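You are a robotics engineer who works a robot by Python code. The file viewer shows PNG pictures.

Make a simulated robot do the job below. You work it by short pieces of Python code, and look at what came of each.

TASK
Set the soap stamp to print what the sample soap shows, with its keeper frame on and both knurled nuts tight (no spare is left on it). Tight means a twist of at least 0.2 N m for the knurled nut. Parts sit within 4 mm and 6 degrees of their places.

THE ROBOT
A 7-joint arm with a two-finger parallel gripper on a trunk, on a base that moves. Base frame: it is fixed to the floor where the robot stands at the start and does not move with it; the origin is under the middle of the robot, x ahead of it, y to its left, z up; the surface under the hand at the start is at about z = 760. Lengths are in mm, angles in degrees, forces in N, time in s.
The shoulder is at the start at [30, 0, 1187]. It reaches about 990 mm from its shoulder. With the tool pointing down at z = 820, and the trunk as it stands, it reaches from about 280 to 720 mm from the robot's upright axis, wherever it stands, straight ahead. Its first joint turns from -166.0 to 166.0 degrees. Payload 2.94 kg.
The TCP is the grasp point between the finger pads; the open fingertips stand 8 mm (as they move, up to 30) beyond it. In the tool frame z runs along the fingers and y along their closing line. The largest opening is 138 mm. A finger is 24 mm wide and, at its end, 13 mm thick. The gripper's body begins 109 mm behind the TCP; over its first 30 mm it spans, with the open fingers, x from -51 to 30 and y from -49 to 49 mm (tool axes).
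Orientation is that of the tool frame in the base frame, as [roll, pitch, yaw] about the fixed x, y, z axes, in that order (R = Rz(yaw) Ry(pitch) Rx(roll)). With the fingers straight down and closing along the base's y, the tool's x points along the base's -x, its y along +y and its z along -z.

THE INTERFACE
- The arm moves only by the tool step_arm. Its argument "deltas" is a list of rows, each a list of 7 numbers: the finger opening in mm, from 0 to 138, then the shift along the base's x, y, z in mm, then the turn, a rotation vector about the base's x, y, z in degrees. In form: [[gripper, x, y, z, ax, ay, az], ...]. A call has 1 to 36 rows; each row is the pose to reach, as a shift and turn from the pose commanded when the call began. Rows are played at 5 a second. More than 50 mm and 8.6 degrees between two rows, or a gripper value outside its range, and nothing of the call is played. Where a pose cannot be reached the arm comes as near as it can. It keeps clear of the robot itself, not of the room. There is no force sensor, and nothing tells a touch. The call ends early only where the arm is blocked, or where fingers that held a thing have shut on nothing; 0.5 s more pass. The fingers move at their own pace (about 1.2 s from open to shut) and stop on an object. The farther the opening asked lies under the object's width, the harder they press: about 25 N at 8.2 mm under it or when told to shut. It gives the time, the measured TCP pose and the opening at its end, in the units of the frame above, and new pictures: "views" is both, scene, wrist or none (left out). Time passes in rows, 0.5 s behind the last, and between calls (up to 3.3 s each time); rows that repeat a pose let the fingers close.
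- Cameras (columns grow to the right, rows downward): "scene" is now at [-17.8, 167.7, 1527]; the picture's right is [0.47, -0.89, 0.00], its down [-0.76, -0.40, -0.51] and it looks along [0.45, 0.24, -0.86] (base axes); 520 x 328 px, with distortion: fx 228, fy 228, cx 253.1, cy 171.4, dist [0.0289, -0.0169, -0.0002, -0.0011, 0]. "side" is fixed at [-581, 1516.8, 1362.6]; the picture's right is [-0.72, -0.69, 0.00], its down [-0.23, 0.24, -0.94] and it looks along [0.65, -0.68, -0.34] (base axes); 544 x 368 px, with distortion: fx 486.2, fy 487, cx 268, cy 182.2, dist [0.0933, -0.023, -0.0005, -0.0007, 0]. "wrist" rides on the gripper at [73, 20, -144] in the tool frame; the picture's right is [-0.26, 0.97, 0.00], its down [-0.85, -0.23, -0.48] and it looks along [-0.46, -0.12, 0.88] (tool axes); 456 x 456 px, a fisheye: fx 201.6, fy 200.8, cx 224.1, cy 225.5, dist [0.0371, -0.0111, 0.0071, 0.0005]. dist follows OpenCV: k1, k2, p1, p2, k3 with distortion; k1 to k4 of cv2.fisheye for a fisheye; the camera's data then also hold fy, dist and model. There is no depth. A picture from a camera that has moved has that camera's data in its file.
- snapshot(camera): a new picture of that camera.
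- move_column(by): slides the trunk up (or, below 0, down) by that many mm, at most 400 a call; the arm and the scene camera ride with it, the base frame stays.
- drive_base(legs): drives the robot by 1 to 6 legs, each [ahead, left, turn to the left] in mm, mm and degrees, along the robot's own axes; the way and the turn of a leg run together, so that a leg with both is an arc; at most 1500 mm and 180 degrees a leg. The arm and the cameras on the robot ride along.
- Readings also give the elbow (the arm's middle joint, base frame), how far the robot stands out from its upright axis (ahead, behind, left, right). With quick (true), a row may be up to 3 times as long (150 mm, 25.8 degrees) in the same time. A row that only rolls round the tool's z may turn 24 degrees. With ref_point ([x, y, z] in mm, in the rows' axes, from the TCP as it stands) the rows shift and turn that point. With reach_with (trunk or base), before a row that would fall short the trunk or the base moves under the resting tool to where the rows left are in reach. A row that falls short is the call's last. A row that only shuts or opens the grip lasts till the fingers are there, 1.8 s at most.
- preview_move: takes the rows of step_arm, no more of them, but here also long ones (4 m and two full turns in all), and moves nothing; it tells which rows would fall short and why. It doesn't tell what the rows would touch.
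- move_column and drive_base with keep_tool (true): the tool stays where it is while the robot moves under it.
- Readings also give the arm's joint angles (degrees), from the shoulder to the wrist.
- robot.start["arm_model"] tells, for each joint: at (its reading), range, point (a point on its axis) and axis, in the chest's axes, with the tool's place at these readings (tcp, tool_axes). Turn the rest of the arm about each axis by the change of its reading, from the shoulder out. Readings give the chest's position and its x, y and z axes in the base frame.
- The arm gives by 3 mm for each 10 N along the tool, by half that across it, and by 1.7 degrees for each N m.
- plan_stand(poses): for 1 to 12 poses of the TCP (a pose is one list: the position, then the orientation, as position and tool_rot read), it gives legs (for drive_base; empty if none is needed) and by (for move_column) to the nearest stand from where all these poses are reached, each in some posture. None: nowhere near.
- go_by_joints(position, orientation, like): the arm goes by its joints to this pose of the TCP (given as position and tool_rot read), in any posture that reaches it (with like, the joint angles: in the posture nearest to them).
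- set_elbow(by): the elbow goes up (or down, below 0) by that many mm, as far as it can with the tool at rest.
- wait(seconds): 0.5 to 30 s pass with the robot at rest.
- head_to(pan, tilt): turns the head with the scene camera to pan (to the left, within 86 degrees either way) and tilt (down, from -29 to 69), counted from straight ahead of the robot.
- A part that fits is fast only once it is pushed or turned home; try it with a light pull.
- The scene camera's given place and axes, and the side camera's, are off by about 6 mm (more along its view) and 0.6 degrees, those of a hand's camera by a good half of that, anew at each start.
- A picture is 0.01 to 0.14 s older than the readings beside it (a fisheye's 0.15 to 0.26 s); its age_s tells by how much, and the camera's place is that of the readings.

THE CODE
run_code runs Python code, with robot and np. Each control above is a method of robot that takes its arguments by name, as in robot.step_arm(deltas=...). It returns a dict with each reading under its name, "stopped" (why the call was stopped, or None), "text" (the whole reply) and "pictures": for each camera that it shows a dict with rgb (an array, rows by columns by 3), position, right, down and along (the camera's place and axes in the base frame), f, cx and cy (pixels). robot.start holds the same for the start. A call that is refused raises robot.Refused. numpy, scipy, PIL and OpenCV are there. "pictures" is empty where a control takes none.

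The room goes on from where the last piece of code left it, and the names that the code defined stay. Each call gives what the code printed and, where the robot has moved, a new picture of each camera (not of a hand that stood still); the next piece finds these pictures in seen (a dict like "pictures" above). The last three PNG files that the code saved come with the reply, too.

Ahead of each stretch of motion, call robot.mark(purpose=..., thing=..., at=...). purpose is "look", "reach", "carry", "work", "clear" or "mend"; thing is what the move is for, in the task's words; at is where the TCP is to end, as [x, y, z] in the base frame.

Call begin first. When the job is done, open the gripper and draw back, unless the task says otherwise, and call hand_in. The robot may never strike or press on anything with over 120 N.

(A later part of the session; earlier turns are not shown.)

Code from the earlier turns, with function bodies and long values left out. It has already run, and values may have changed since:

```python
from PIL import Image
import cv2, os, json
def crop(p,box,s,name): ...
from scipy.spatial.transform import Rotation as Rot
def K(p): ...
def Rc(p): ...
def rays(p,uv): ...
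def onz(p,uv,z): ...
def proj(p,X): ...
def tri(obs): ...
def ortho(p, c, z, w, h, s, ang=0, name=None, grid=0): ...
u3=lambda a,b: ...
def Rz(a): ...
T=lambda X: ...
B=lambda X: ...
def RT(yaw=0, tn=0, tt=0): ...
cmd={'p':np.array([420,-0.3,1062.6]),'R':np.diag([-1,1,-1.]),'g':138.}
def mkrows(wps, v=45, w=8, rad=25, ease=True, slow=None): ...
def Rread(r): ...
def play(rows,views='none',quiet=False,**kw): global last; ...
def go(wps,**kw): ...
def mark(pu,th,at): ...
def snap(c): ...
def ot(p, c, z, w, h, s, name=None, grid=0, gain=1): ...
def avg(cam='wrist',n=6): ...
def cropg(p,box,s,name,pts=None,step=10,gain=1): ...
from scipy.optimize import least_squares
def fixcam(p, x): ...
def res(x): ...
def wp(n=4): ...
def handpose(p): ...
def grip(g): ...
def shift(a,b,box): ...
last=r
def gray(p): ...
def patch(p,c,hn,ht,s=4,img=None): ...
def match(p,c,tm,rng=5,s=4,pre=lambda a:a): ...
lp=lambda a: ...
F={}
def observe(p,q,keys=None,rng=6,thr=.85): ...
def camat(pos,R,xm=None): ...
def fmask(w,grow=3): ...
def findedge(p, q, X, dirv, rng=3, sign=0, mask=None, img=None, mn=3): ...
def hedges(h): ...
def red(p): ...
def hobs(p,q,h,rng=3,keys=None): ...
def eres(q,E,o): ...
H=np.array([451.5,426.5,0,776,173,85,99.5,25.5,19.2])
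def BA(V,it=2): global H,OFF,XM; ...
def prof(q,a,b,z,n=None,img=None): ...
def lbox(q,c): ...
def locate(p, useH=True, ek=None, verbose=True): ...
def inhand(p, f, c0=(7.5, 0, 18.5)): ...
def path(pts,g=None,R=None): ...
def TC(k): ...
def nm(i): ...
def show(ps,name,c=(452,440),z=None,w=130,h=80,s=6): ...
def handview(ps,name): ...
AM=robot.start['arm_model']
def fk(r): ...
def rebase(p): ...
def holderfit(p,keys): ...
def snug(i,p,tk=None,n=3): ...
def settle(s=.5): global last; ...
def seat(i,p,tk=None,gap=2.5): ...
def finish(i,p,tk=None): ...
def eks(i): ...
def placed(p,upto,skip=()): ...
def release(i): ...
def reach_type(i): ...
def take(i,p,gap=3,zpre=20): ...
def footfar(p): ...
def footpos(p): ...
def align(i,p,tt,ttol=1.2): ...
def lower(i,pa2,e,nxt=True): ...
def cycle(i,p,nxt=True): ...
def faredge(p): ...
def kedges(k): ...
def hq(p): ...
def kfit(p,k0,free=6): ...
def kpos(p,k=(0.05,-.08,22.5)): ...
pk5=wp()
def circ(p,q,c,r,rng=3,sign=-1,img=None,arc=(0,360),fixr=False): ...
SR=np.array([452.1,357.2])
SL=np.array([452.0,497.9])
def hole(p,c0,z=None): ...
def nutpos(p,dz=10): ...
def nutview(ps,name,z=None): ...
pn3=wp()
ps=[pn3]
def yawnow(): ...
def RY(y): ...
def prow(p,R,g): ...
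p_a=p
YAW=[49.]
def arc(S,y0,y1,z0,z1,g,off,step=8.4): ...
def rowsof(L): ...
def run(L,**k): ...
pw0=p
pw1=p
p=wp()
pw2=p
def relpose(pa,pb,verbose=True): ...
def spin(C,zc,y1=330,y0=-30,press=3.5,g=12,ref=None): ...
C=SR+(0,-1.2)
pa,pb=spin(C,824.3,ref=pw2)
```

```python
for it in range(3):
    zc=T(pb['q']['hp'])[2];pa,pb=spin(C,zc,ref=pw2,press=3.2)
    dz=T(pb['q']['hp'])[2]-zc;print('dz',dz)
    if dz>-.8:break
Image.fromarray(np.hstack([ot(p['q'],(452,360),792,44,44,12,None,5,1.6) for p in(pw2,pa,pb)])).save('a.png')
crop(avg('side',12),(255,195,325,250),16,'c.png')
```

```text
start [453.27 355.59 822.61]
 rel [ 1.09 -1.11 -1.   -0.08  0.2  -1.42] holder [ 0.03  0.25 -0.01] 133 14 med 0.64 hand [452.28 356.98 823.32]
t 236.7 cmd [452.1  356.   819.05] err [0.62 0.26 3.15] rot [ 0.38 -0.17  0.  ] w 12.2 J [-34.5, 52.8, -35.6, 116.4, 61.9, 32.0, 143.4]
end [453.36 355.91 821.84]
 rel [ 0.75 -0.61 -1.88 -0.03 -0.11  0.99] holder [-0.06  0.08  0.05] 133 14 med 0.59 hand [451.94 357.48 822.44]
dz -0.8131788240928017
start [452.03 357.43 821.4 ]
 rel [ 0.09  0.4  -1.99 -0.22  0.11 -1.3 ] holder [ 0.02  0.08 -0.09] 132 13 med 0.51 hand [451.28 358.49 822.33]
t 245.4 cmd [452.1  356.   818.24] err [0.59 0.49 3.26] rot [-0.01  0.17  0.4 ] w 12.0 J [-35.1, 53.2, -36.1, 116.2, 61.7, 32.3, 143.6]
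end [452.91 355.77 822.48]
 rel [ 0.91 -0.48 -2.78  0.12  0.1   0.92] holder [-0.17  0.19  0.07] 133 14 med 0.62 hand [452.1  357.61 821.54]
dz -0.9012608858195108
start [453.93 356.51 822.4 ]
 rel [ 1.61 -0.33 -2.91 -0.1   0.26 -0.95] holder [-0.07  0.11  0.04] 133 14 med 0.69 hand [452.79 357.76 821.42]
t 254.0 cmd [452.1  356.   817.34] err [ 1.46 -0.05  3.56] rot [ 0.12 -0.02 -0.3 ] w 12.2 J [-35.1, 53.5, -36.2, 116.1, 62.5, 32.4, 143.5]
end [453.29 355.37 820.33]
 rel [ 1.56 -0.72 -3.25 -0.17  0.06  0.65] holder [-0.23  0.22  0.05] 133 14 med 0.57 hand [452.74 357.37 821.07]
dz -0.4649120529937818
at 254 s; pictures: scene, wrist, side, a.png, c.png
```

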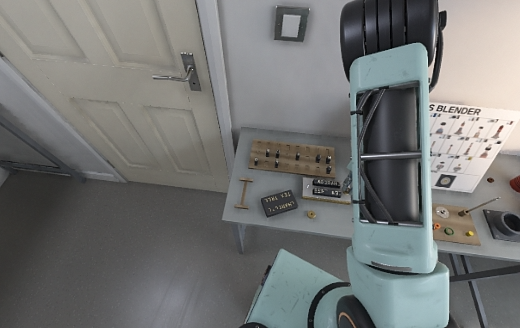

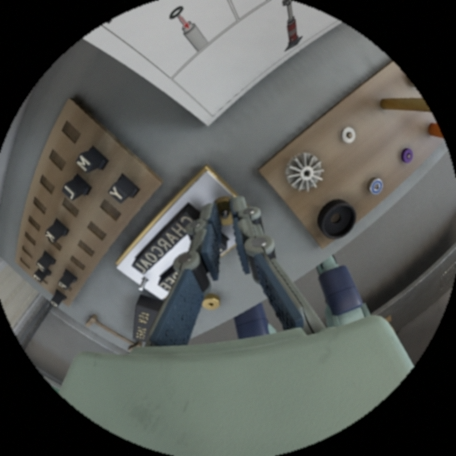

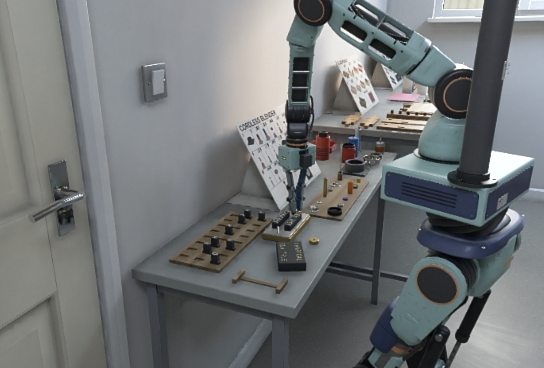

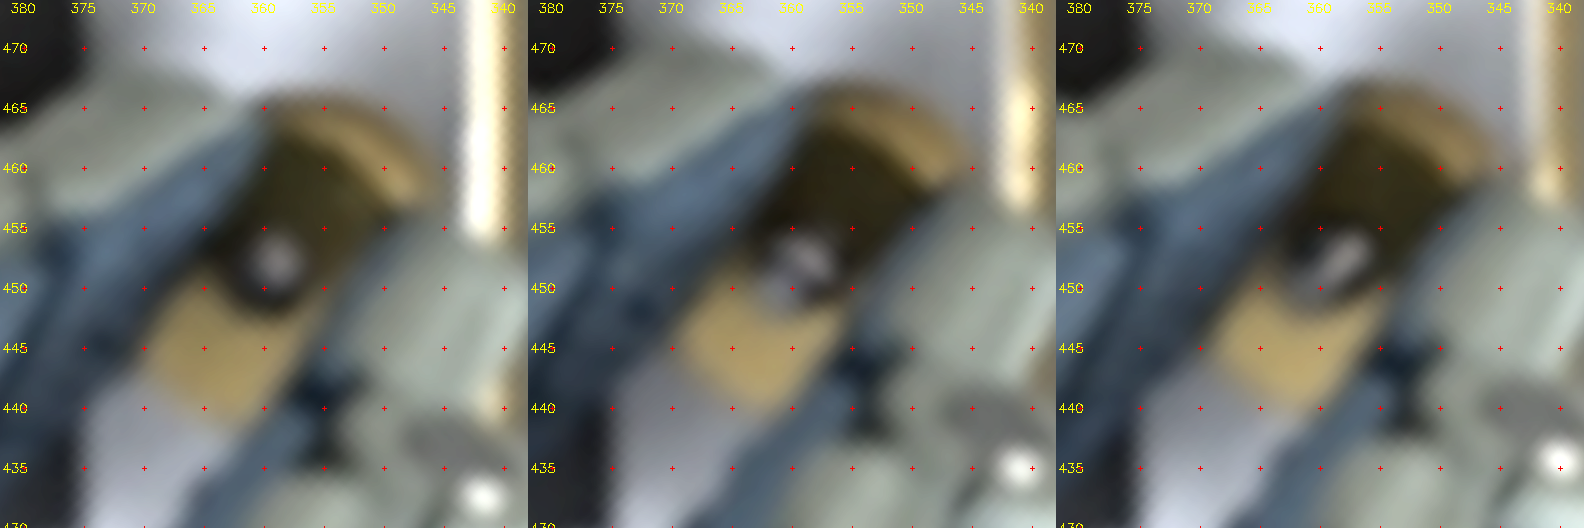

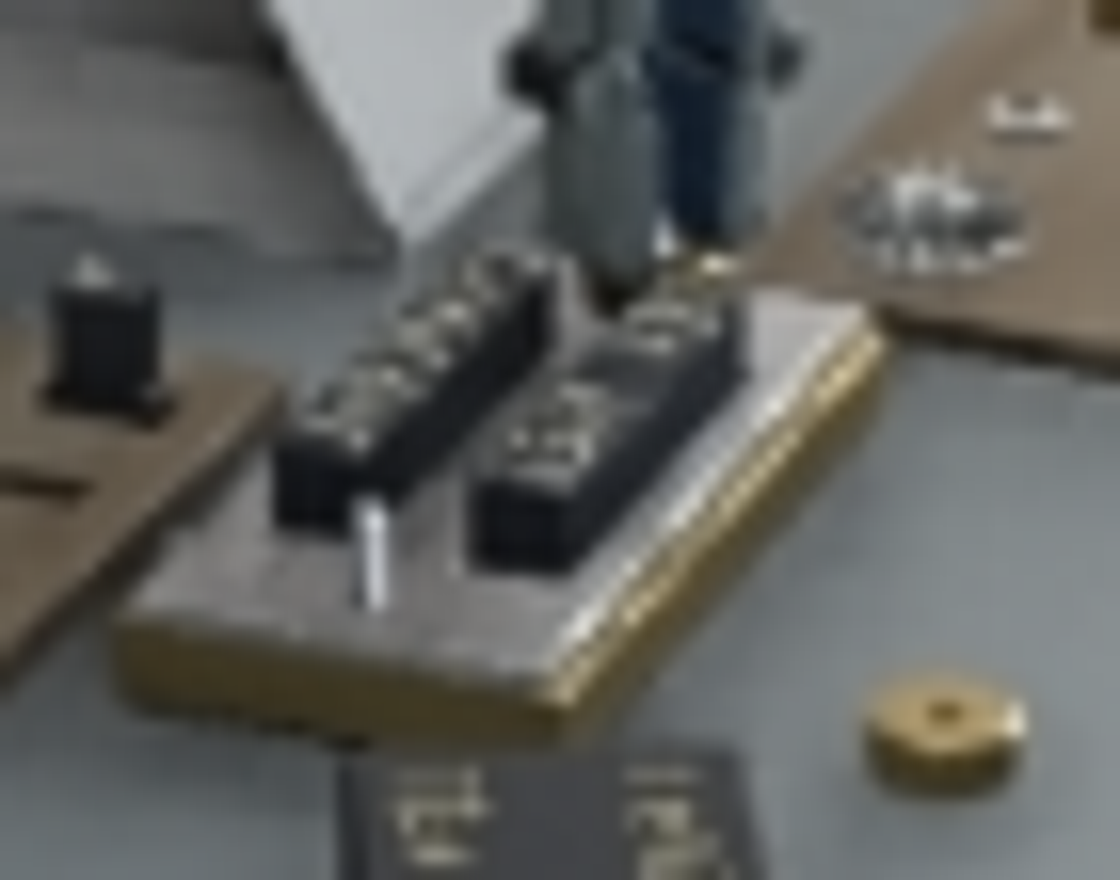

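```python
def offpos(S,y,off,z): a=np.radians(y);return (S[0]-off*np.cos(a),S[1]-off*np.sin(a),z)
mark('work','knurled nut',offpos(SR,60,5.5,813.5))
S_=SR+(-.2,.2)
run([((C[0],C[1],824),-30,12),((C[0],C[1],834),-24,12)]+arc(C,-24,100,834,834,12,0,23)+[(offpos(S_,122,2,834),108,22),(offpos(S_,122,5.5,833),116,31),(offpos(S_,122,5.5,826),122,31),(offpos(S_,122,5.5,818),122,31),(offpos(S_,122,5.5,814),122,31),(offpos(S_,122,5.5,813.3),122,31)])
FP={k:F.pop(k) for k in list(F) if type(k)==str and k[0] in'pq'}
def stamp(p):
    o=[(f['X'],match(p['q'],f['X'],f['tm'],6,pre=f['pre'])) for f in FP.values()];o=[(a,b[0]) for a,b in o if b[1]>.85]
    A=np.array([a for a,b in o])-[H[0],H[1],0];Bq=np.array([b for a,b in o])-[H[0],H[1],0]
    s=least_squares(lambda x:((A@Rz(x[2]).T-Bq)[:,:2]+x[:2]).ravel(),np.zeros(3),loss='soft_l1',f_scale=.2);print('  stamp shift',s.x,len(o));return s.x
pt0=wp();locate(pt0,useH=False);stamp(pt0)
grip(0);pt1=wp();locate(pt1,useH=False);stamp(pt1)
run(arc(S_,122,104,813.3,813.3,0,5.5,6)+[(offpos(S_,103,5.5,813.3),103,0)])
pt2=wp();locate(pt2,useH=False);stamp(pt2)
nutview((pt0,pt1,pt2),'a.png',22.3)
```

```text
t 256.9 cmd [454.81 352.74 813.3 ] err [ 0.75  1.41 -0.1 ] rot [-0.16 -0.2  -0.1 ] w 30.9 J [-9.6, 47.2, -6.1, 115.3, 14.5, 18.2, 29.8]
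 loc dev [-0.26  0.86  0.77 -0.08 -0.08  0.08] read [-0.    0.53 -0.27] n 4 14 rms 0.58
  stamp shift [-0.06 -0.16  0.19] 13
t 257.7 cmd [454.81 352.74 813.3 ] err [ 0.58  1.26 -0.1 ] rot [-0.16 -0.2  -0.2 ] w 24.8 J [-9.7, 47.2, -6.2, 115.3, 14.5, 18.2, 29.8]
 loc dev [ 0.3   0.8  -0.08 -0.11 -0.09  0.05] read [-0.17  0.44 -0.26] n 4 14 rms 0.50
  stamp shift [-0.01 -0.15  0.23] 13
t 258.7 cmd [453.14 352.04 813.3 ] err [ 2.47  1.66 -0.3 ] rot [ 0.08 -0.07  0.4 ] w 25.5 J [-12.1, 47.3, -9.2, 115.8, 22.2, 18.5, 41.3]
 loc dev [-1.08  4.23  0.11  0.09 -0.01  0.82] read [0.41 1.54 0.76] n 3 12 rms 2.49
  stamp shift [ 0.24  2.7  -1.07] 13
at 259 s; pictures: scene, wrist, side, a.png
```

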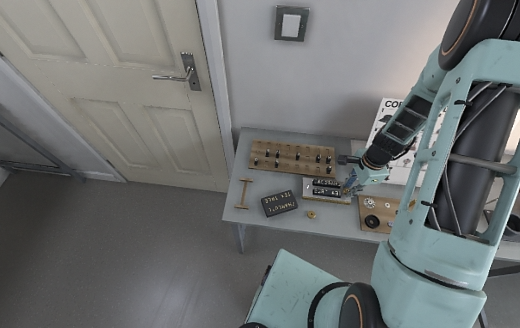

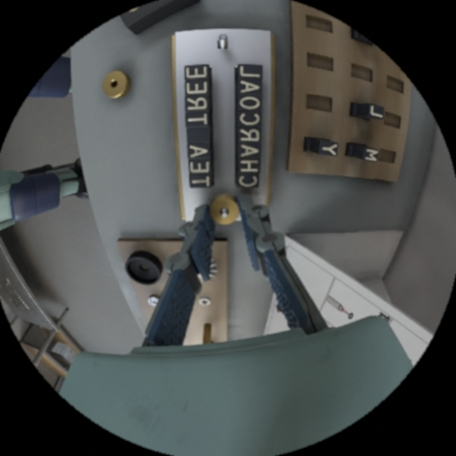

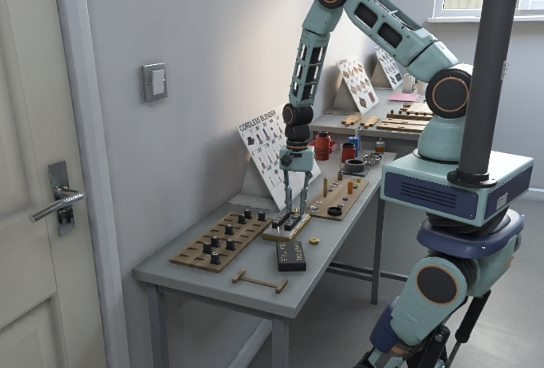

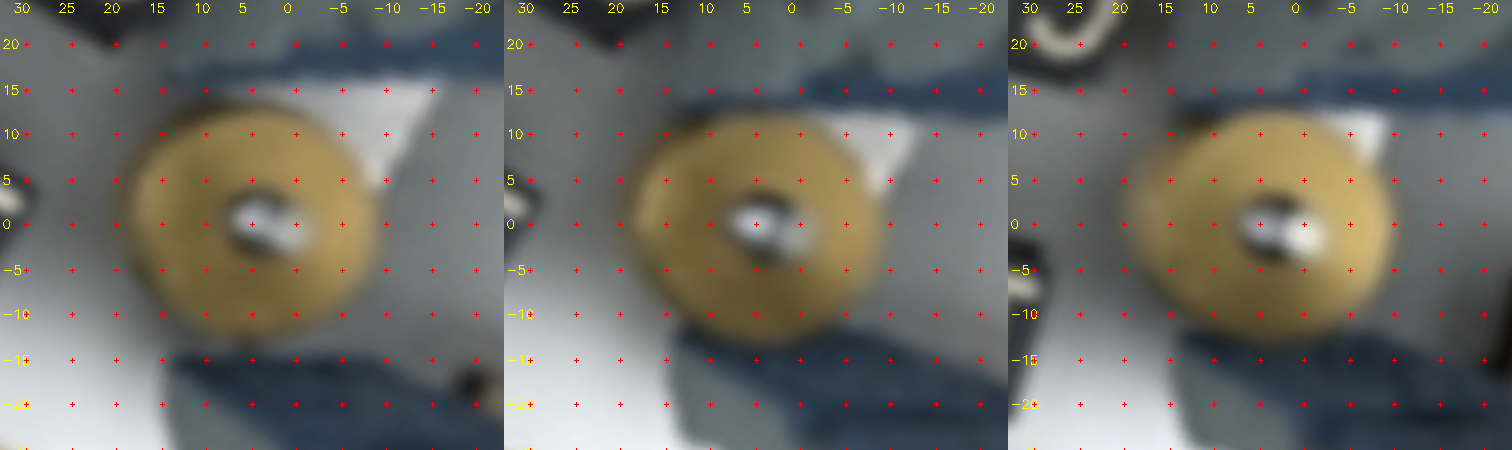

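```python
for key in[(2,6),(2,5),(2,4),(1,5),(0,7),(0,6),(0,5)]:
    c=np.r_[TC(key)[:2],770];ref=pk5 if key in[(2,4),(0,5)] else pn3
    F[f'k{key}']=dict(X=c,tm=patch(ref['q'],c,15,9),pre=lambda a:a)
for k,c in {'sg':(520,316,763),'sc':(430,553,783.6)}.items():
    c=np.array(c,float);F[k]=dict(X=c,tm=patch(pn3['q'],c,9,9),pre=lambda a:a)
def locate(p,useH=False,ek=None,verbose=True):
    def pose(d): return p['cmd']['p']+B(d[:3]),Rot.from_rotvec(B(d[3:]),degrees=True).as_matrix()@p['cmd']['R']
    def dev(pos,R): return np.r_[T(pos-p['cmd']['p']),T(Rot.from_matrix(R@p['cmd']['R'].T).as_rotvec(degrees=True))]
    pr=(dev(np.array(p['read']['position']),Rread(p['read']))+dev(*handpose(p)))/2;d=pr.copy();m=fmask(p['read']['width'],4)
    for it in range(3):
        q=dict(rgb=p['rgb'],gray=gray(p),**camat(*pose(d)))
        o={k:v for k,v in observe(p,q,rng=7 if it==0 else 3,thr=.8).items() if not m[int(v[1]),int(v[0])]}
        X=B(np.array([F[k]['X'] for k in o]).reshape(-1,3));u=np.array(list(o.values())).reshape(-1,2)
        s=least_squares(lambda d:np.r_[(proj(camat(*pose(d)),X)-u).ravel()/.25,(d-pr)/[.7,.7,1,.08,.08,1]],d,loss='soft_l1',f_scale=1.5);d=s.x
    p['q']=dict(rgb=p['rgb'],gray=gray(p),**camat(*pose(d)));p['obs']=o;p['d']=d;p['pr']=pr
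    if verbose:print(' loc dev',d,'read',pr,'n',len(o),'rms %.2f'%np.sqrt(np.mean(s.fun**2)))
    return p['q']
for p in(ps[-1],p_a,pt0,pt1,pt2): locate(p);stamp(p)
show([pt1,pt2],'a.png',c=(460,430),z=781,w=200,h=130,s=4)
```

```text
loc dev [ 0.66  0.53  3.06  0.01  0.14 -0.  ] read [-0.05  0.59  3.69 -0.02  0.18 -0.03] n 10 rms 0.48
  stamp shift [ 0.22 -0.06  0.08] 13
 loc dev [0.38 0.42 1.67 0.13 0.   0.45] read [ 1.06  0.39  2.51  0.15 -0.03  0.02] n 12 rms 1.02
  stamp shift [ 0.4  -0.24  0.11] 12
 loc dev [-0.03  0.83  0.66 -0.05 -0.03  0.08] read [-0.    0.53 -0.27 -0.1  -0.09  0.02] n 11 rms 0.63
  stamp shift [ 0.14 -0.18  0.2 ] 13
 loc dev [ 0.47  0.76 -0.15 -0.08 -0.05  0.05] read [-0.17  0.44 -0.26 -0.11 -0.08 -0.04] n 11 rms 0.62
  stamp shift [ 0.15 -0.17  0.23] 13
 loc dev [ 0.6   1.37 -0.2   0.07 -0.07  2.09] read [ 0.41  1.54  0.76  0.11 -0.04  0.47] n 10 rms 0.55
  stamp shift [ 0.27 -0.19  0.21] 13
at 259 s; pictures: a.png
```

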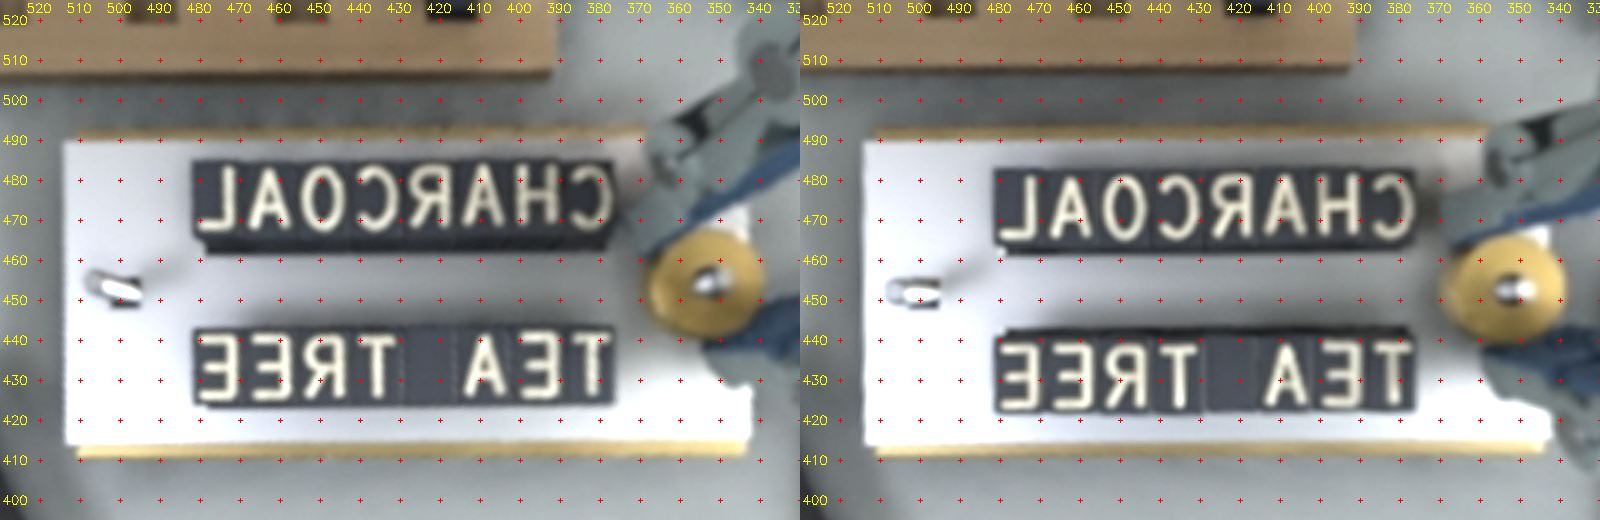

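```python
run(arc(S_,103,84,813.3,813.3,0,5.5,5)+[(offpos(S_,y,5.5,813.3),y,0) for y in(82.5,82,82)])
pt3=wp();locate(pt3);stamp(pt3)
run(arc(S_,82,66,813.3,813.3,0,5.5,5)+[(offpos(S_,y,5.5,813.3),y,0) for y in(64.5,64,64)])
pt4=wp();locate(pt4);stamp(pt4)
nutview((pt2,pt3,pt4),'a.png',22.3)
```

```text
t 260.2 cmd [451.13 351.95 813.3 ] err [ 0.3  -0.01  0.4 ] rot [ 0.03 -0.2   0.1 ] w 25.5 J [-15.3, 47.6, -13.1, 116.1, 30.8, 19.5, 55.0]
 loc dev [ 0.94  1.14 -0.21  0.11 -0.16  0.6 ] read [-0.18  0.78  0.12  0.06 -0.16  0.13] n 11 rms 0.57
  stamp shift [ 0.46 -0.09  0.2 ] 13
t 261.7 cmd [449.49 352.46 813.3 ] err [1.66 0.12 0.6 ] rot [-0.03 -0.2   0.2 ] w 25.5 J [-18.3, 48.0, -16.5, 116.5, 37.7, 20.4, 67.1]
 loc dev [ 1.19  1.03 -0.16  0.04 -0.22  1.03] read [ 0.7   1.07  0.58 -0.01 -0.19  0.28] n 11 rms 1.06
  stamp shift [ 0.56 -0.1   0.21] 13
at 262 s; pictures: scene, wrist, side, a.png
```

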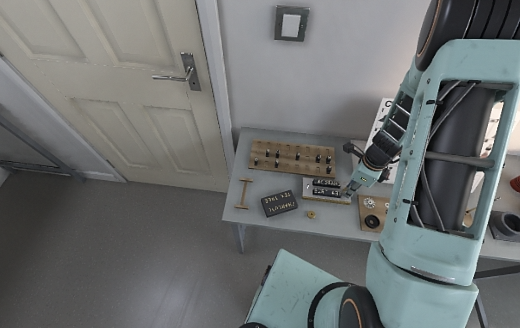

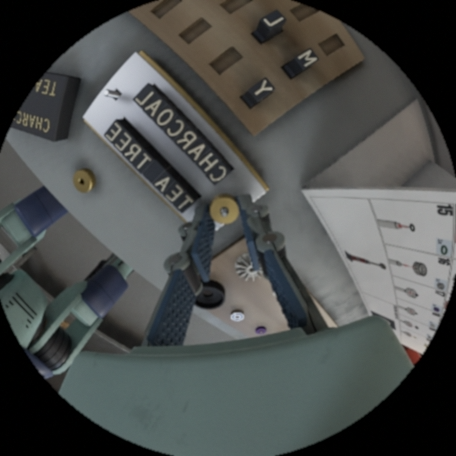

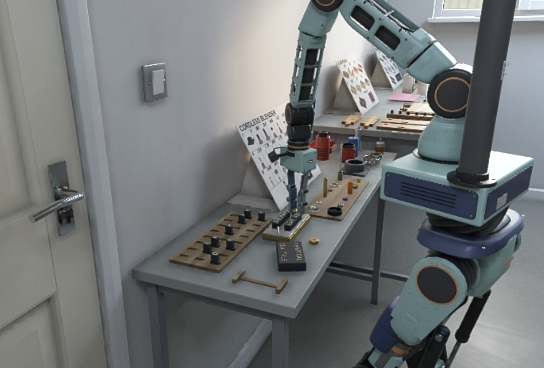

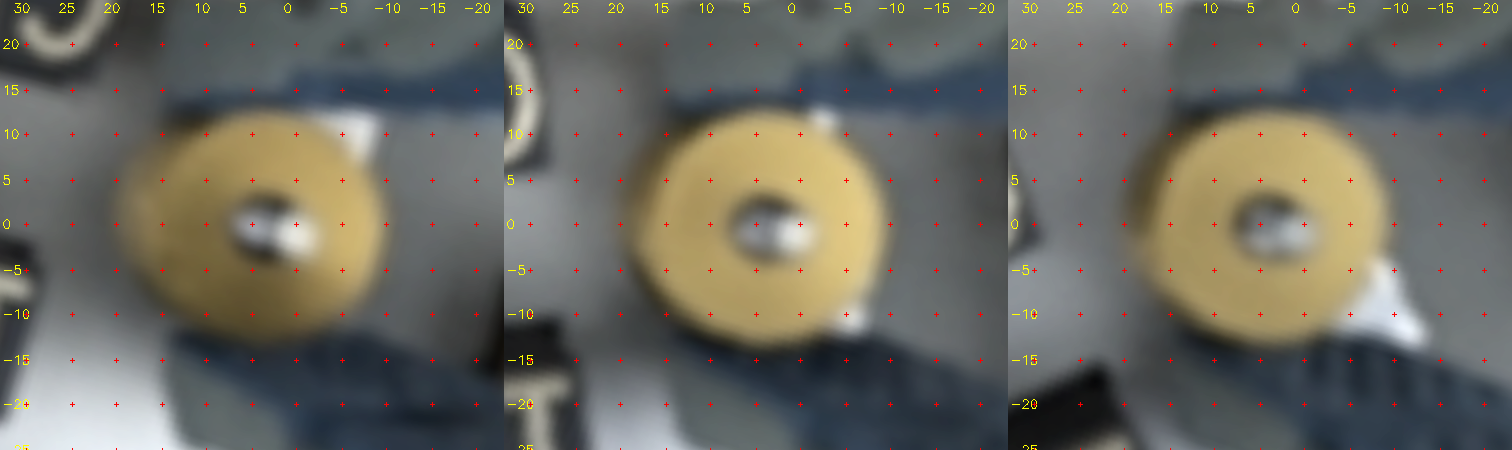

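```python
settle();pt5=wp();locate(pt5)
grip(31);pt6=wp();locate(pt6);stamp(pt6)
relpose(pt5,pt6);relpose(pt5,pt4)
def fkyaw(r):
    J=np.array(r['joint angles'])-AM['at'];M=np.array(AM['tool_axes']).T
    for k in range(6,-1,-1):
        a=np.array(AM['axis'][k]);a/=np.linalg.norm(a);M=Rot.from_rotvec(a*J[k],degrees=True).as_matrix()@M
    return np.array(r['chest axes']).T@M
for p in(ps[-1],p_a,pt0,pt1,pt2,pt3,pt4,pt5,pt6):print(p['read']['time_s'],'joints %.2f read %.2f pic %.2f'%(Rot.from_matrix(fkyaw(p['read'])@p['cmd']['R'].T).as_rotvec(degrees=True)[2],p['pr'][5],p['d'][5]),p['read']['width'])
Image.fromarray(np.hstack([ot(p['q'],(452,357),791,40,40,13,None,0,1.4) for p in(pt0,pt3,pt6)])).save('a.png')
```

```text
loc dev [ 1.12  0.94 -0.17 -0.03 -0.21  0.32] read [ 0.7   1.04  0.58 -0.06 -0.17  0.18] n 11 rms 0.94
t 262.9 cmd [449.49 352.46 813.3 ] err [0.94 0.5  1.1 ] rot [-0.12  0.29  0.1 ] w 30.9 J [-19.0, 48.3, -17.3, 116.1, 37.4, 21.2, 67.8]
 loc dev [-0.44  0.62  0.67 -0.07  0.28  0.24] read [ 0.47  0.95  1.35 -0.1   0.32  0.14] n 11 rms 1.12
  stamp shift [ 0.58 -0.16  0.22] 13
 rel [-1.66 -0.32  0.88 -0.06  0.47 -0.1 ] holder [0.   0.03 0.01] 136 76 med 0.37 hand [448.95 353.08 814.02]
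 rel [ 0.24 -0.05 -0.09  0.13  0.05  0.76] holder [ 0.16 -0.09  0.07] 136 76 med 0.39 hand [450.85 353.35 813.04]
207.1 joints -0.11 read -0.03 pic -0.00 24.7
208.7 joints 0.16 read 0.02 pic 0.45 24.7
256.9 joints -0.11 read 0.02 pic 0.08 30.9
257.7 joints -0.07 read -0.04 pic 0.05 24.8
258.7 joints 0.44 read 0.47 pic 2.09 25.5
260.2 joints 0.13 read 0.13 pic 0.60 25.5
261.7 joints 0.18 read 0.28 pic 1.03 25.5
262.2 joints 0.18 read 0.18 pic 0.32 25.5
262.9 joints 0.02 read 0.14 pic 0.24 30.9
at 263 s; pictures: scene, wrist, side, a.png
```

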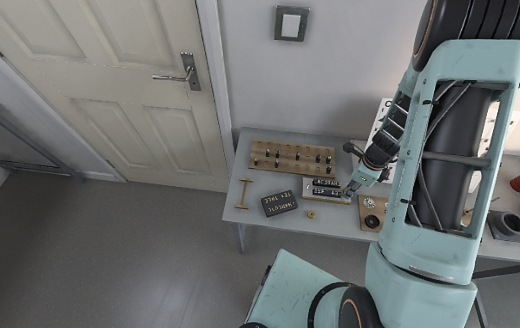

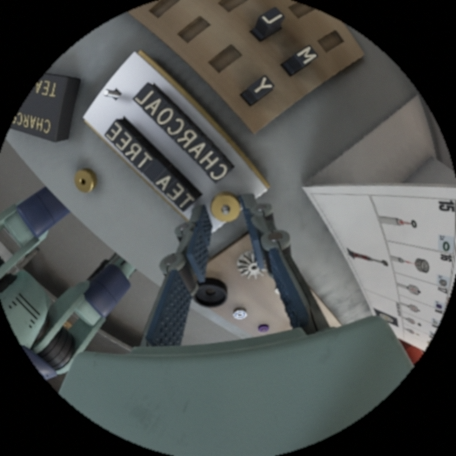

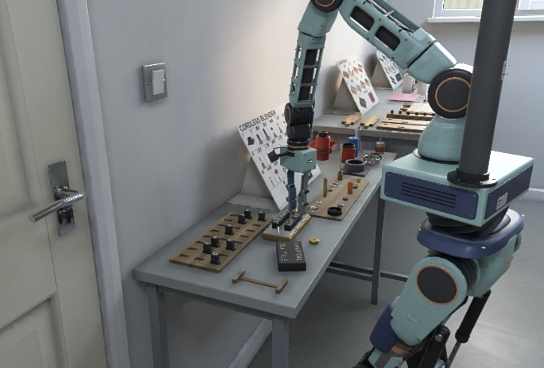

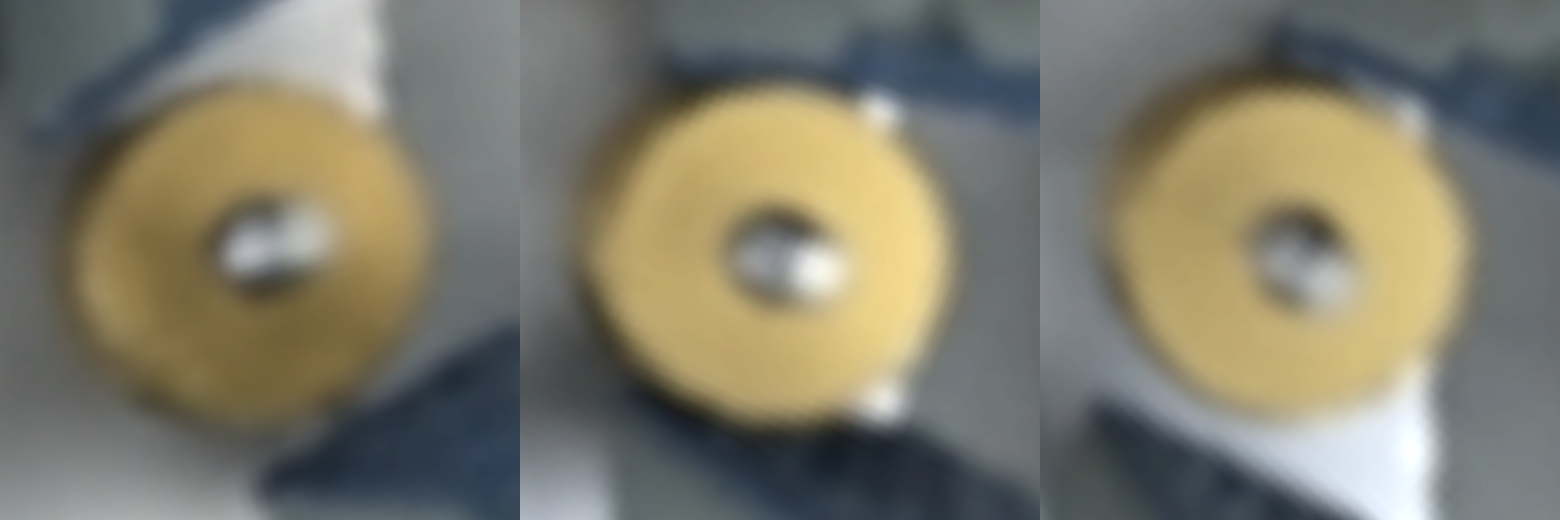

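```python
def tighten(S_,y1,y0,off,z,pull=2.5,back=True):
    if back: run(arc(S_,YAW[0],y1,z,z,31,off)+[(offpos(S_,y1,off,z),y1,31)],quiet=True)
    grip(0)
    run([(offpos(S_,y1,off,z+pull),y1,0)]*2,quiet=True);pa=wp();locate(pa)
    run(arc(S_,y1,y0+1,z+pull,z+pull,0,off,7)+[(offpos(S_,y0,off,z+pull),y0,0)])
    pb=wp();locate(pb);stamp(pb);print('hand z',T(pa['q']['hp'])[2],T(pb['q']['hp'])[2]);return pa,pb
S_=SR+(.5,0)
pa,pb=tighten(S_,120,64,5.5,812.8,3)
nutview((pa,pb),'a.png',22.3)
```

```text
t 265.7 cmd [455.35 352.44 812.8 ] err [-0.93 -0.22  0.2 ] rot [-0.21 -0.11 -0.1 ] w 25.5 J [-10.1, 47.3, -6.7, 115.2, 15.6, 18.3, 30.8]
 loc dev [ 0.84  0.29 -2.28 -0.23  0.03  0.06] read [-0.14 -0.85 -2.05 -0.25  0.03  0.02] n 11 rms 0.59
t 268.7 cmd [450.19 352.26 815.8 ] err [ 1.22  0.76 -0.7 ] rot [-0.03 -0.2   0.3 ] w 25.5 J [-18.6, 47.8, -16.9, 116.4, 37.8, 20.8, 67.0]
 loc dev [ 1.14  1.24 -0.78  0.03 -0.25  1.86] read [ 0.98  1.54 -0.52  0.01 -0.22  0.29] n 11 rms 0.99
  stamp shift [ 0.87 -0.2   0.44] 13
hand z 813.5192427144758 815.0248473253247
at 269 s; pictures: scene, wrist, side, a.png
```

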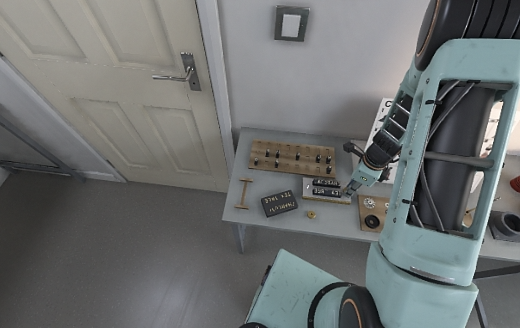

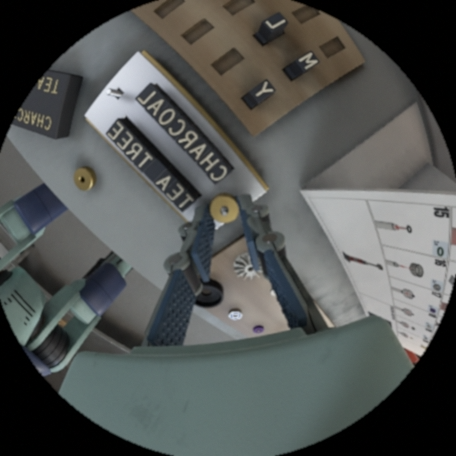

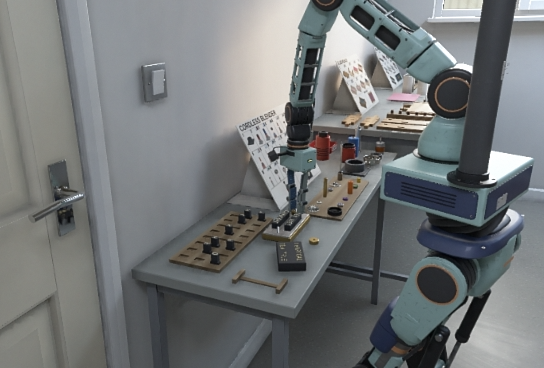

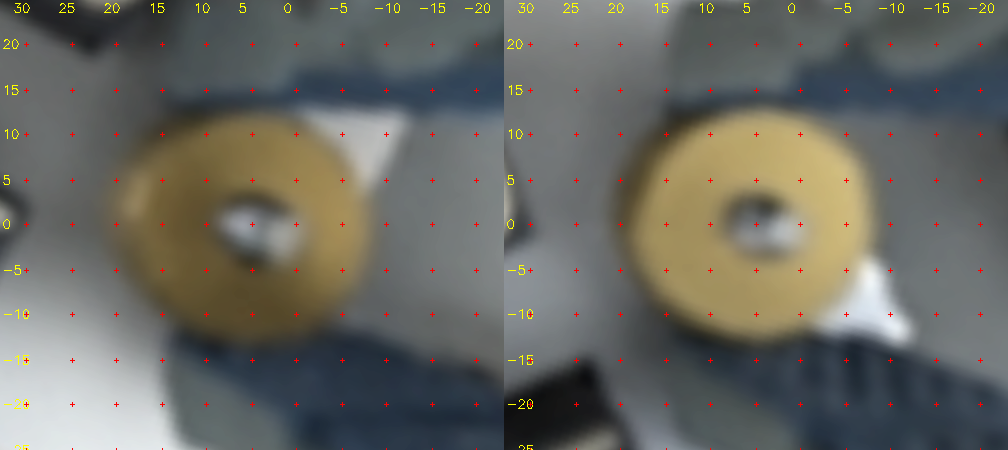

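```python
a=T(cmd['p']);mark('clear','knurled nut',(a[0],a[1],840))
grip(31)
mark('reach','knurled nut',(353.3,484.5,794.5))
wps=[((a[0],a[1],842),None,31),((353.3,484.5,842),RT(90,.1,-.1),34),((353.3,484.5,806),None,34)]
rows=mkrows(wps,v=[16,30,14],rad=9);tx=robot.preview_move(deltas=rows)['text'];print(tx);assert 'every row' in tx
play(rows);YAW[0]=90.
pm=wp();locate(pm);sx=stamp(pm)
c,rr,n_=circ(pm,pm['q'],(353.3,478.1,770),3.4,2.5,1,red(pm));print(c,rr,n_)
ot(pm['q'],(410,440),781,220,170,5,'a.png',20,1.3);crop(avg('side',12),(255,195,325,250),16,'c.png')
```

```text
t 269.2 cmd [450.19 352.26 815.8 ] err [-0.07 -0.15 -1.1 ] rot [-0.03  0.03 -0.1 ] w 30.6 J [-18.8, 47.9, -17.1, 116.5, 37.8, 21.0, 67.3]
every row is in reach
t 272.0 cmd [353.3 484.5 806. ] err [ 0.12 -0.34 -0.5 ] rot [-0.4 -0.1 -0.2] w 33.7 J [-24.2, 43.0, -0.8, 136.4, 35.5, 0.6, 58.3]
 loc dev [-0.17  1.4   1.07 -0.21 -0.09 -0.1 ] read [ 0.67 -0.33  0.15 -0.27 -0.06 -0.16] n 13 rms 1.07
  stamp shift [0.16 0.41 0.37] 11
[353.33 477.6  770.  ] 3.1175228138286317 41
at 272 s; pictures: scene, wrist, side, a.png, c.png
```

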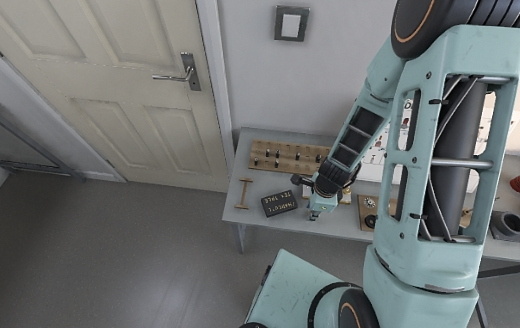

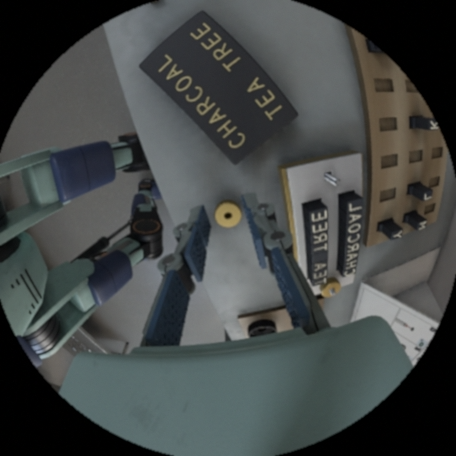

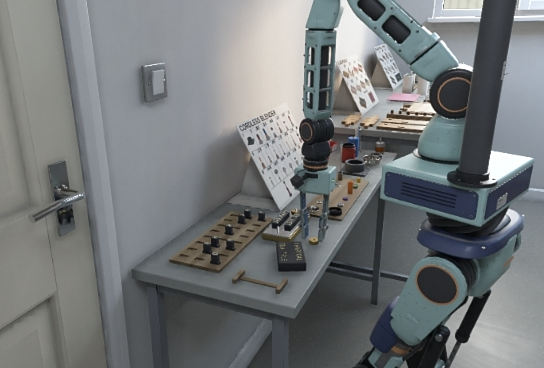

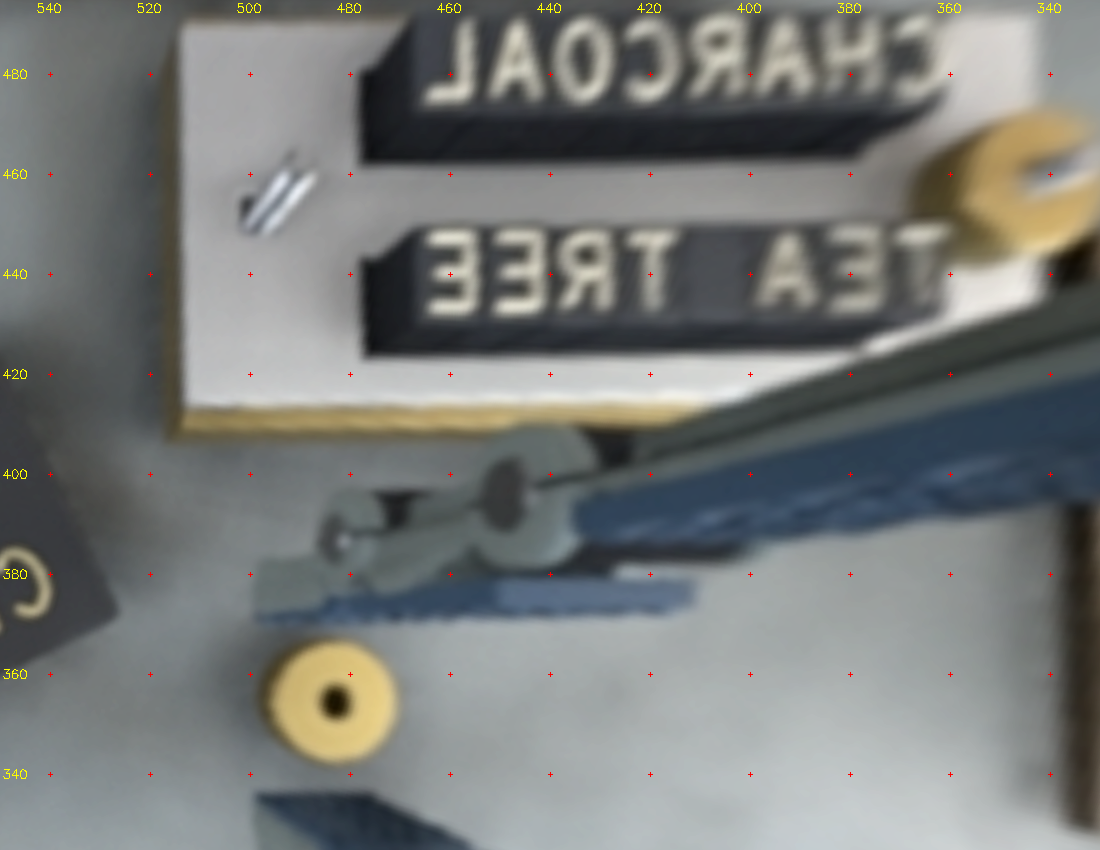

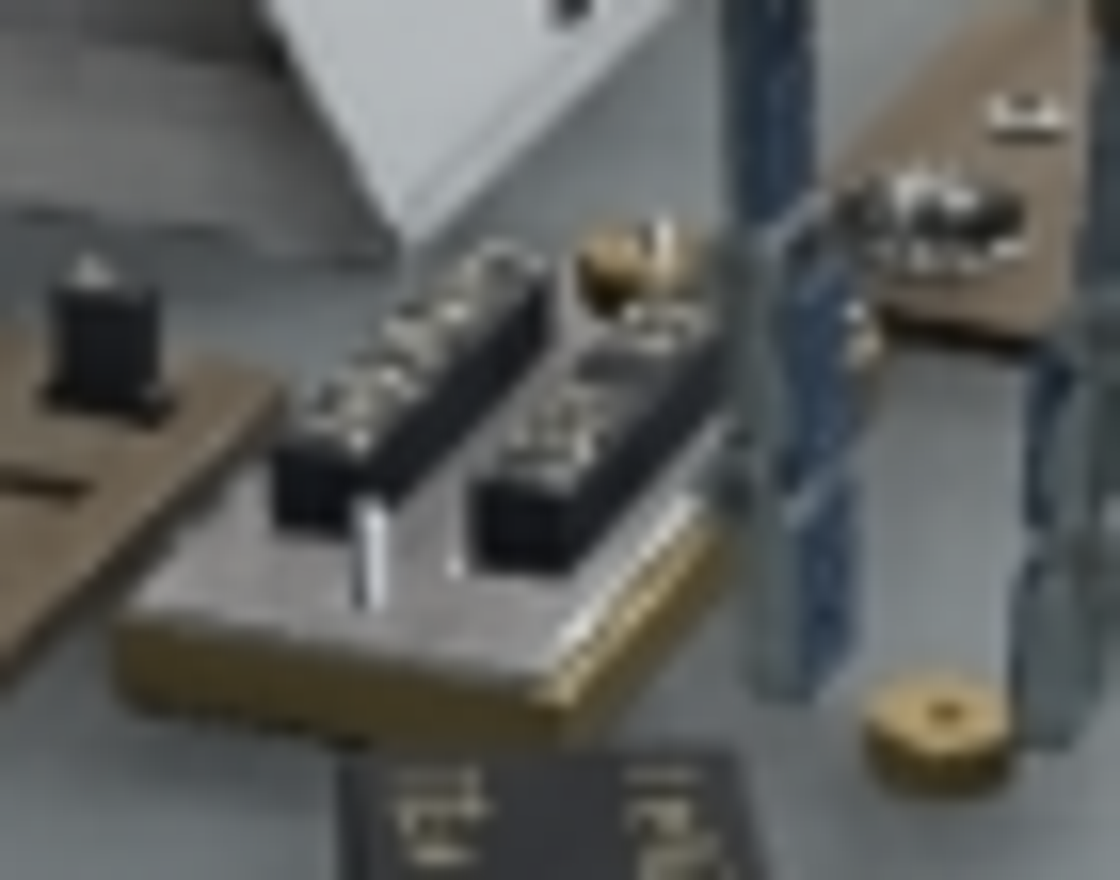

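```python
tg=np.array([353.3,483.4,794.3]);path([tg+(0,0,6),tg+(0,0,1.5),tg],g=33)
r=grip(18);NUT1=F.pop('n1');pm1=wp();locate(pm1);h=T(pm1['q']['hp']);NZ=h[2]-770;print(h,NZ)
NH,rr,n_=hole(pm1,(477.6-h[1],0));print(NH,rr,n_)
mark('carry','knurled nut',(SL[0],SL[1]+6.5,820))
a=T(cmd['p']);tg=np.array([SL[0]-NH[1],SL[1]-NH[0],800+10+NZ+3])
go([((a[0],a[1],852),None,None),((tg[0],tg[1],852),None,None),(tg,None,None)],v=[18,26,6],rad=9)
pm2=wp();locate(pm2)
def stud(p,S):
    x=stamp(p);return (Rz(x[2])@np.r_[S-H[:2],0])[:2]+H[:2]+x[:2]
print(nutpos(pm2),stud(pm2,SL))
def nutview(ps,name,z=None,c=-5): Image.fromarray(np.hstack([ot(hq(p),(0,c),-(NZ if z is None else z),56,50,9,None,5,1.3) for p in ps])).save(name)
nutview((pm1,pm2),'a.png')
```

```text
t 272.9 cmd [353.3 483.4 794.3] err [1.42 0.81 0.2 ] rot [-0.3 -0.1 -0.3] w 33.7 J [-22.5, 45.2, 0.7, 135.6, 35.3, -1.2, 58.0]
t 273.7 cmd [353.3 483.4 794.3] err [1.52 0.77 0.1 ] rot [-0.3 -0.1 -0.3] w 26.0 J [-22.4, 45.2, 0.8, 135.6, 35.3, -1.2, 58.0]
 loc dev [ 0.57  1.11  0.68 -0.19 -0.13 -0.14] read [ 1.03  0.68 -0.32 -0.2  -0.08 -0.25] n 11 rms 0.57
[353.87 484.51 794.98] 24.975687556902585
[-6.96 -0.2 ] 3.1930694719455066 41
t 276.2 cmd [452.2  504.86 837.98] err [0.25 0.57 1.52] rot [-0.3 -0.1 -0.3] w 26.0 J [-39.7, 43.2, -16.6, 119.9, 32.7, 21.0, 66.8]
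 loc dev [ 0.29  1.08  3.11 -0.19 -0.08 -0.18] read [-0.68  0.35  1.76 -0.21 -0.07 -0.22] n 18 rms 0.54
Traceback (most recent call last):
  File "code81", line 11, in <module>
    print(nutpos(pm2),stud(pm2,SL))
                      ~~~~^^^^^^^^
  File "code81", line 10, in stud
    x=stamp(p);return (Rz(x[2])@np.r_[S-H[:2],0])[:2]+H[:2]+x[:2]
  File "code75", line 9, in stamp
    A=np.array([a for a,b in o])-[H[0],H[1],0];Bq=np.array([b for a,b in o])-[H[0],H[1],0]
      ~~~~~~~~~~~~~~~~~~~~~~~~~~^~~~~~~~~~~~~~
ValueError: operands could not be broadcast together with shapes (0,) (3,)
at 276 s; pictures: scene, wrist, side
```

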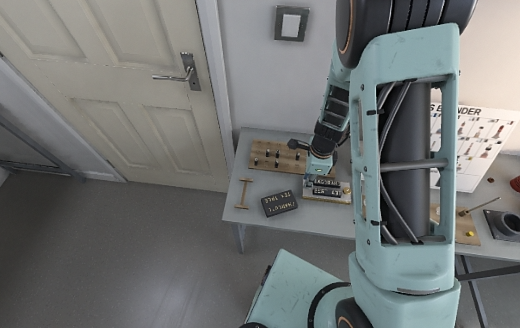

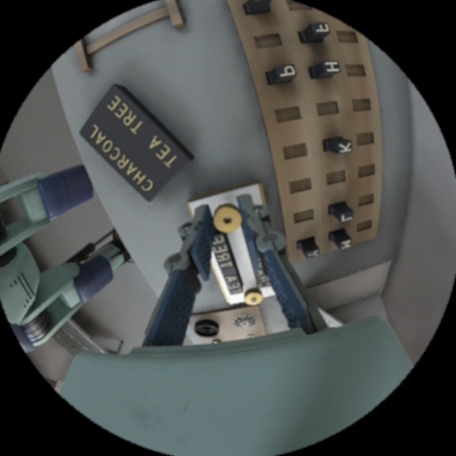

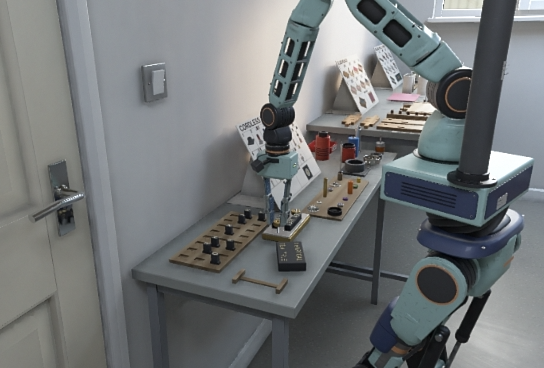

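```python
def nutview(ps,name,z=None,c=-5): Image.fromarray(np.hstack([ot(hq(p),(0,c),-(NZ if z is None else z),56,50,9,None,5,1.3) for p in ps])).save(name)
print(nutpos(pm2),stud(pm1,SL),stud(pm,SL))
q=pm2['q']
for nm_,X,d in[('far',[(493.7,t,777.1) for t in np.linspace(500,510,6)],(1,0,0)),('near',[(410.3,t,777.1) for t in np.linspace(500,510,6)],(-1,0,0))]:
    uv,nr,ok=findedge(pm2,q,X,np.array(d,float),1.8,-1,None,red(pm2)-pm2['rgb'][...,2]);print(nm_,T(onz(q,uv,777.1))[:,0],ok)
nutview((pm1,pm2),'a.png');ot(q,(452,490),777.1,80,110,8,'b.png',10,1.1)
```

```text
stamp shift [0.19 0.31 0.42] 12
  stamp shift [0.16 0.41 0.37] 11
[452.38 498.93 806.12] [451.67 498.21] [451.71 498.31]
far [494.46 494.45 494.31 494.27 494.37 494.22] [ True  True  True  True  True  True]
near [409.05 409.01 409.05 409.1  409.12 409.21] [ True  True  True  True  True  True]
at 276 s; pictures: a.png, b.png
```

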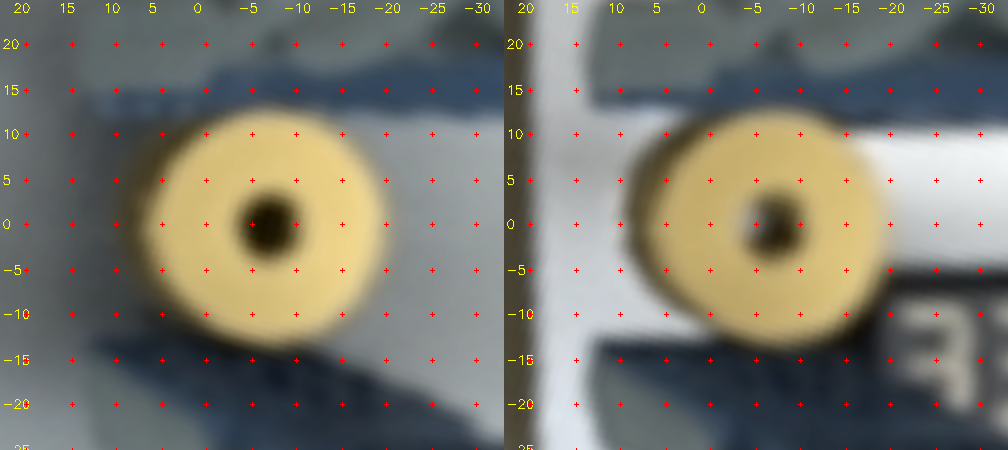

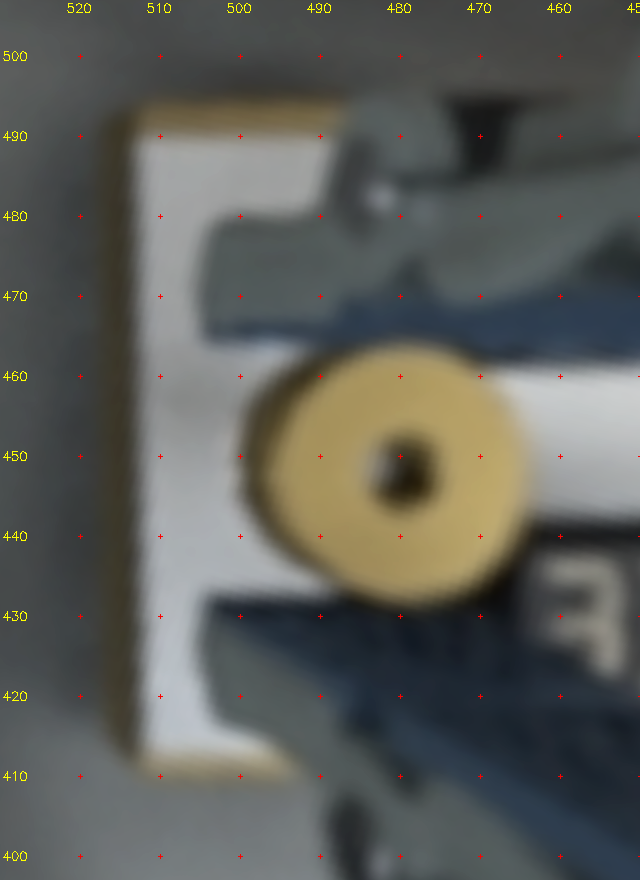

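```python
SL2=np.array([451.8,498.1]);f=nutpos(pm2)
a=T(cmd['p'])+np.r_[(SL2-f[:2])*[.8,.7],0]
path([a-(0,0,z) for z in(1,2.5,4.2,6,7.3,7.5)])
pm3=wp();locate(pm3);sh=shift(pm2,pm3,(216,205,240,214));print(nutpos(pm3),T(fk(last)),sh)
nutview((pm2,pm3),'a.png')
assert nutpos(pm3)[2]<797.8
a=T(cmd['p'])+np.r_[(SL2-nutpos(pm3)[:2])*.6,0]
path([(a[0],a[1],z) for z in(827,823.5,820.5,818.5,817.7)])
pm4=wp();locate(pm4);print(nutpos(pm4),T(fk(last)))
nutview((pm2,pm3,pm4),'a.png');crop(avg('side',12),(255,195,325,250),16,'c.png')
```

```text
t 277.6 cmd [451.74 504.28 830.48] err [-0.02  0.03  1.82] rot [-0.5 -0.2 -0.3] w 26.0 J [-39.2, 44.3, -15.9, 119.7, 33.1, 19.9, 66.5]
 loc dev [-0.14  0.34  1.97 -0.3  -0.15 -0.22] read [-0.75  0.19  2.18 -0.37 -0.13 -0.24] n 17 rms 0.45
[451.52 497.54 797.49] [452.41 505.66 831.76] [-0.12 -0.21]
t 278.6 cmd [451.9  504.61 817.7 ] err [ 1.01 -0.54  2.5 ] rot [-0.5 -0.1 -0.2] w 26.0 J [-38.4, 46.0, -14.9, 119.0, 33.6, 18.8, 66.0]
 loc dev [ 0.23 -0.06  2.93 -0.32 -0.05 -0.18] read [ 0.15 -0.55  2.58 -0.38 -0.06 -0.2 ] n 17 rms 0.48
[452.   497.46 785.69] [452.8  505.56 820.72]
at 279 s; pictures: scene, wrist, side, a.png, c.png
```

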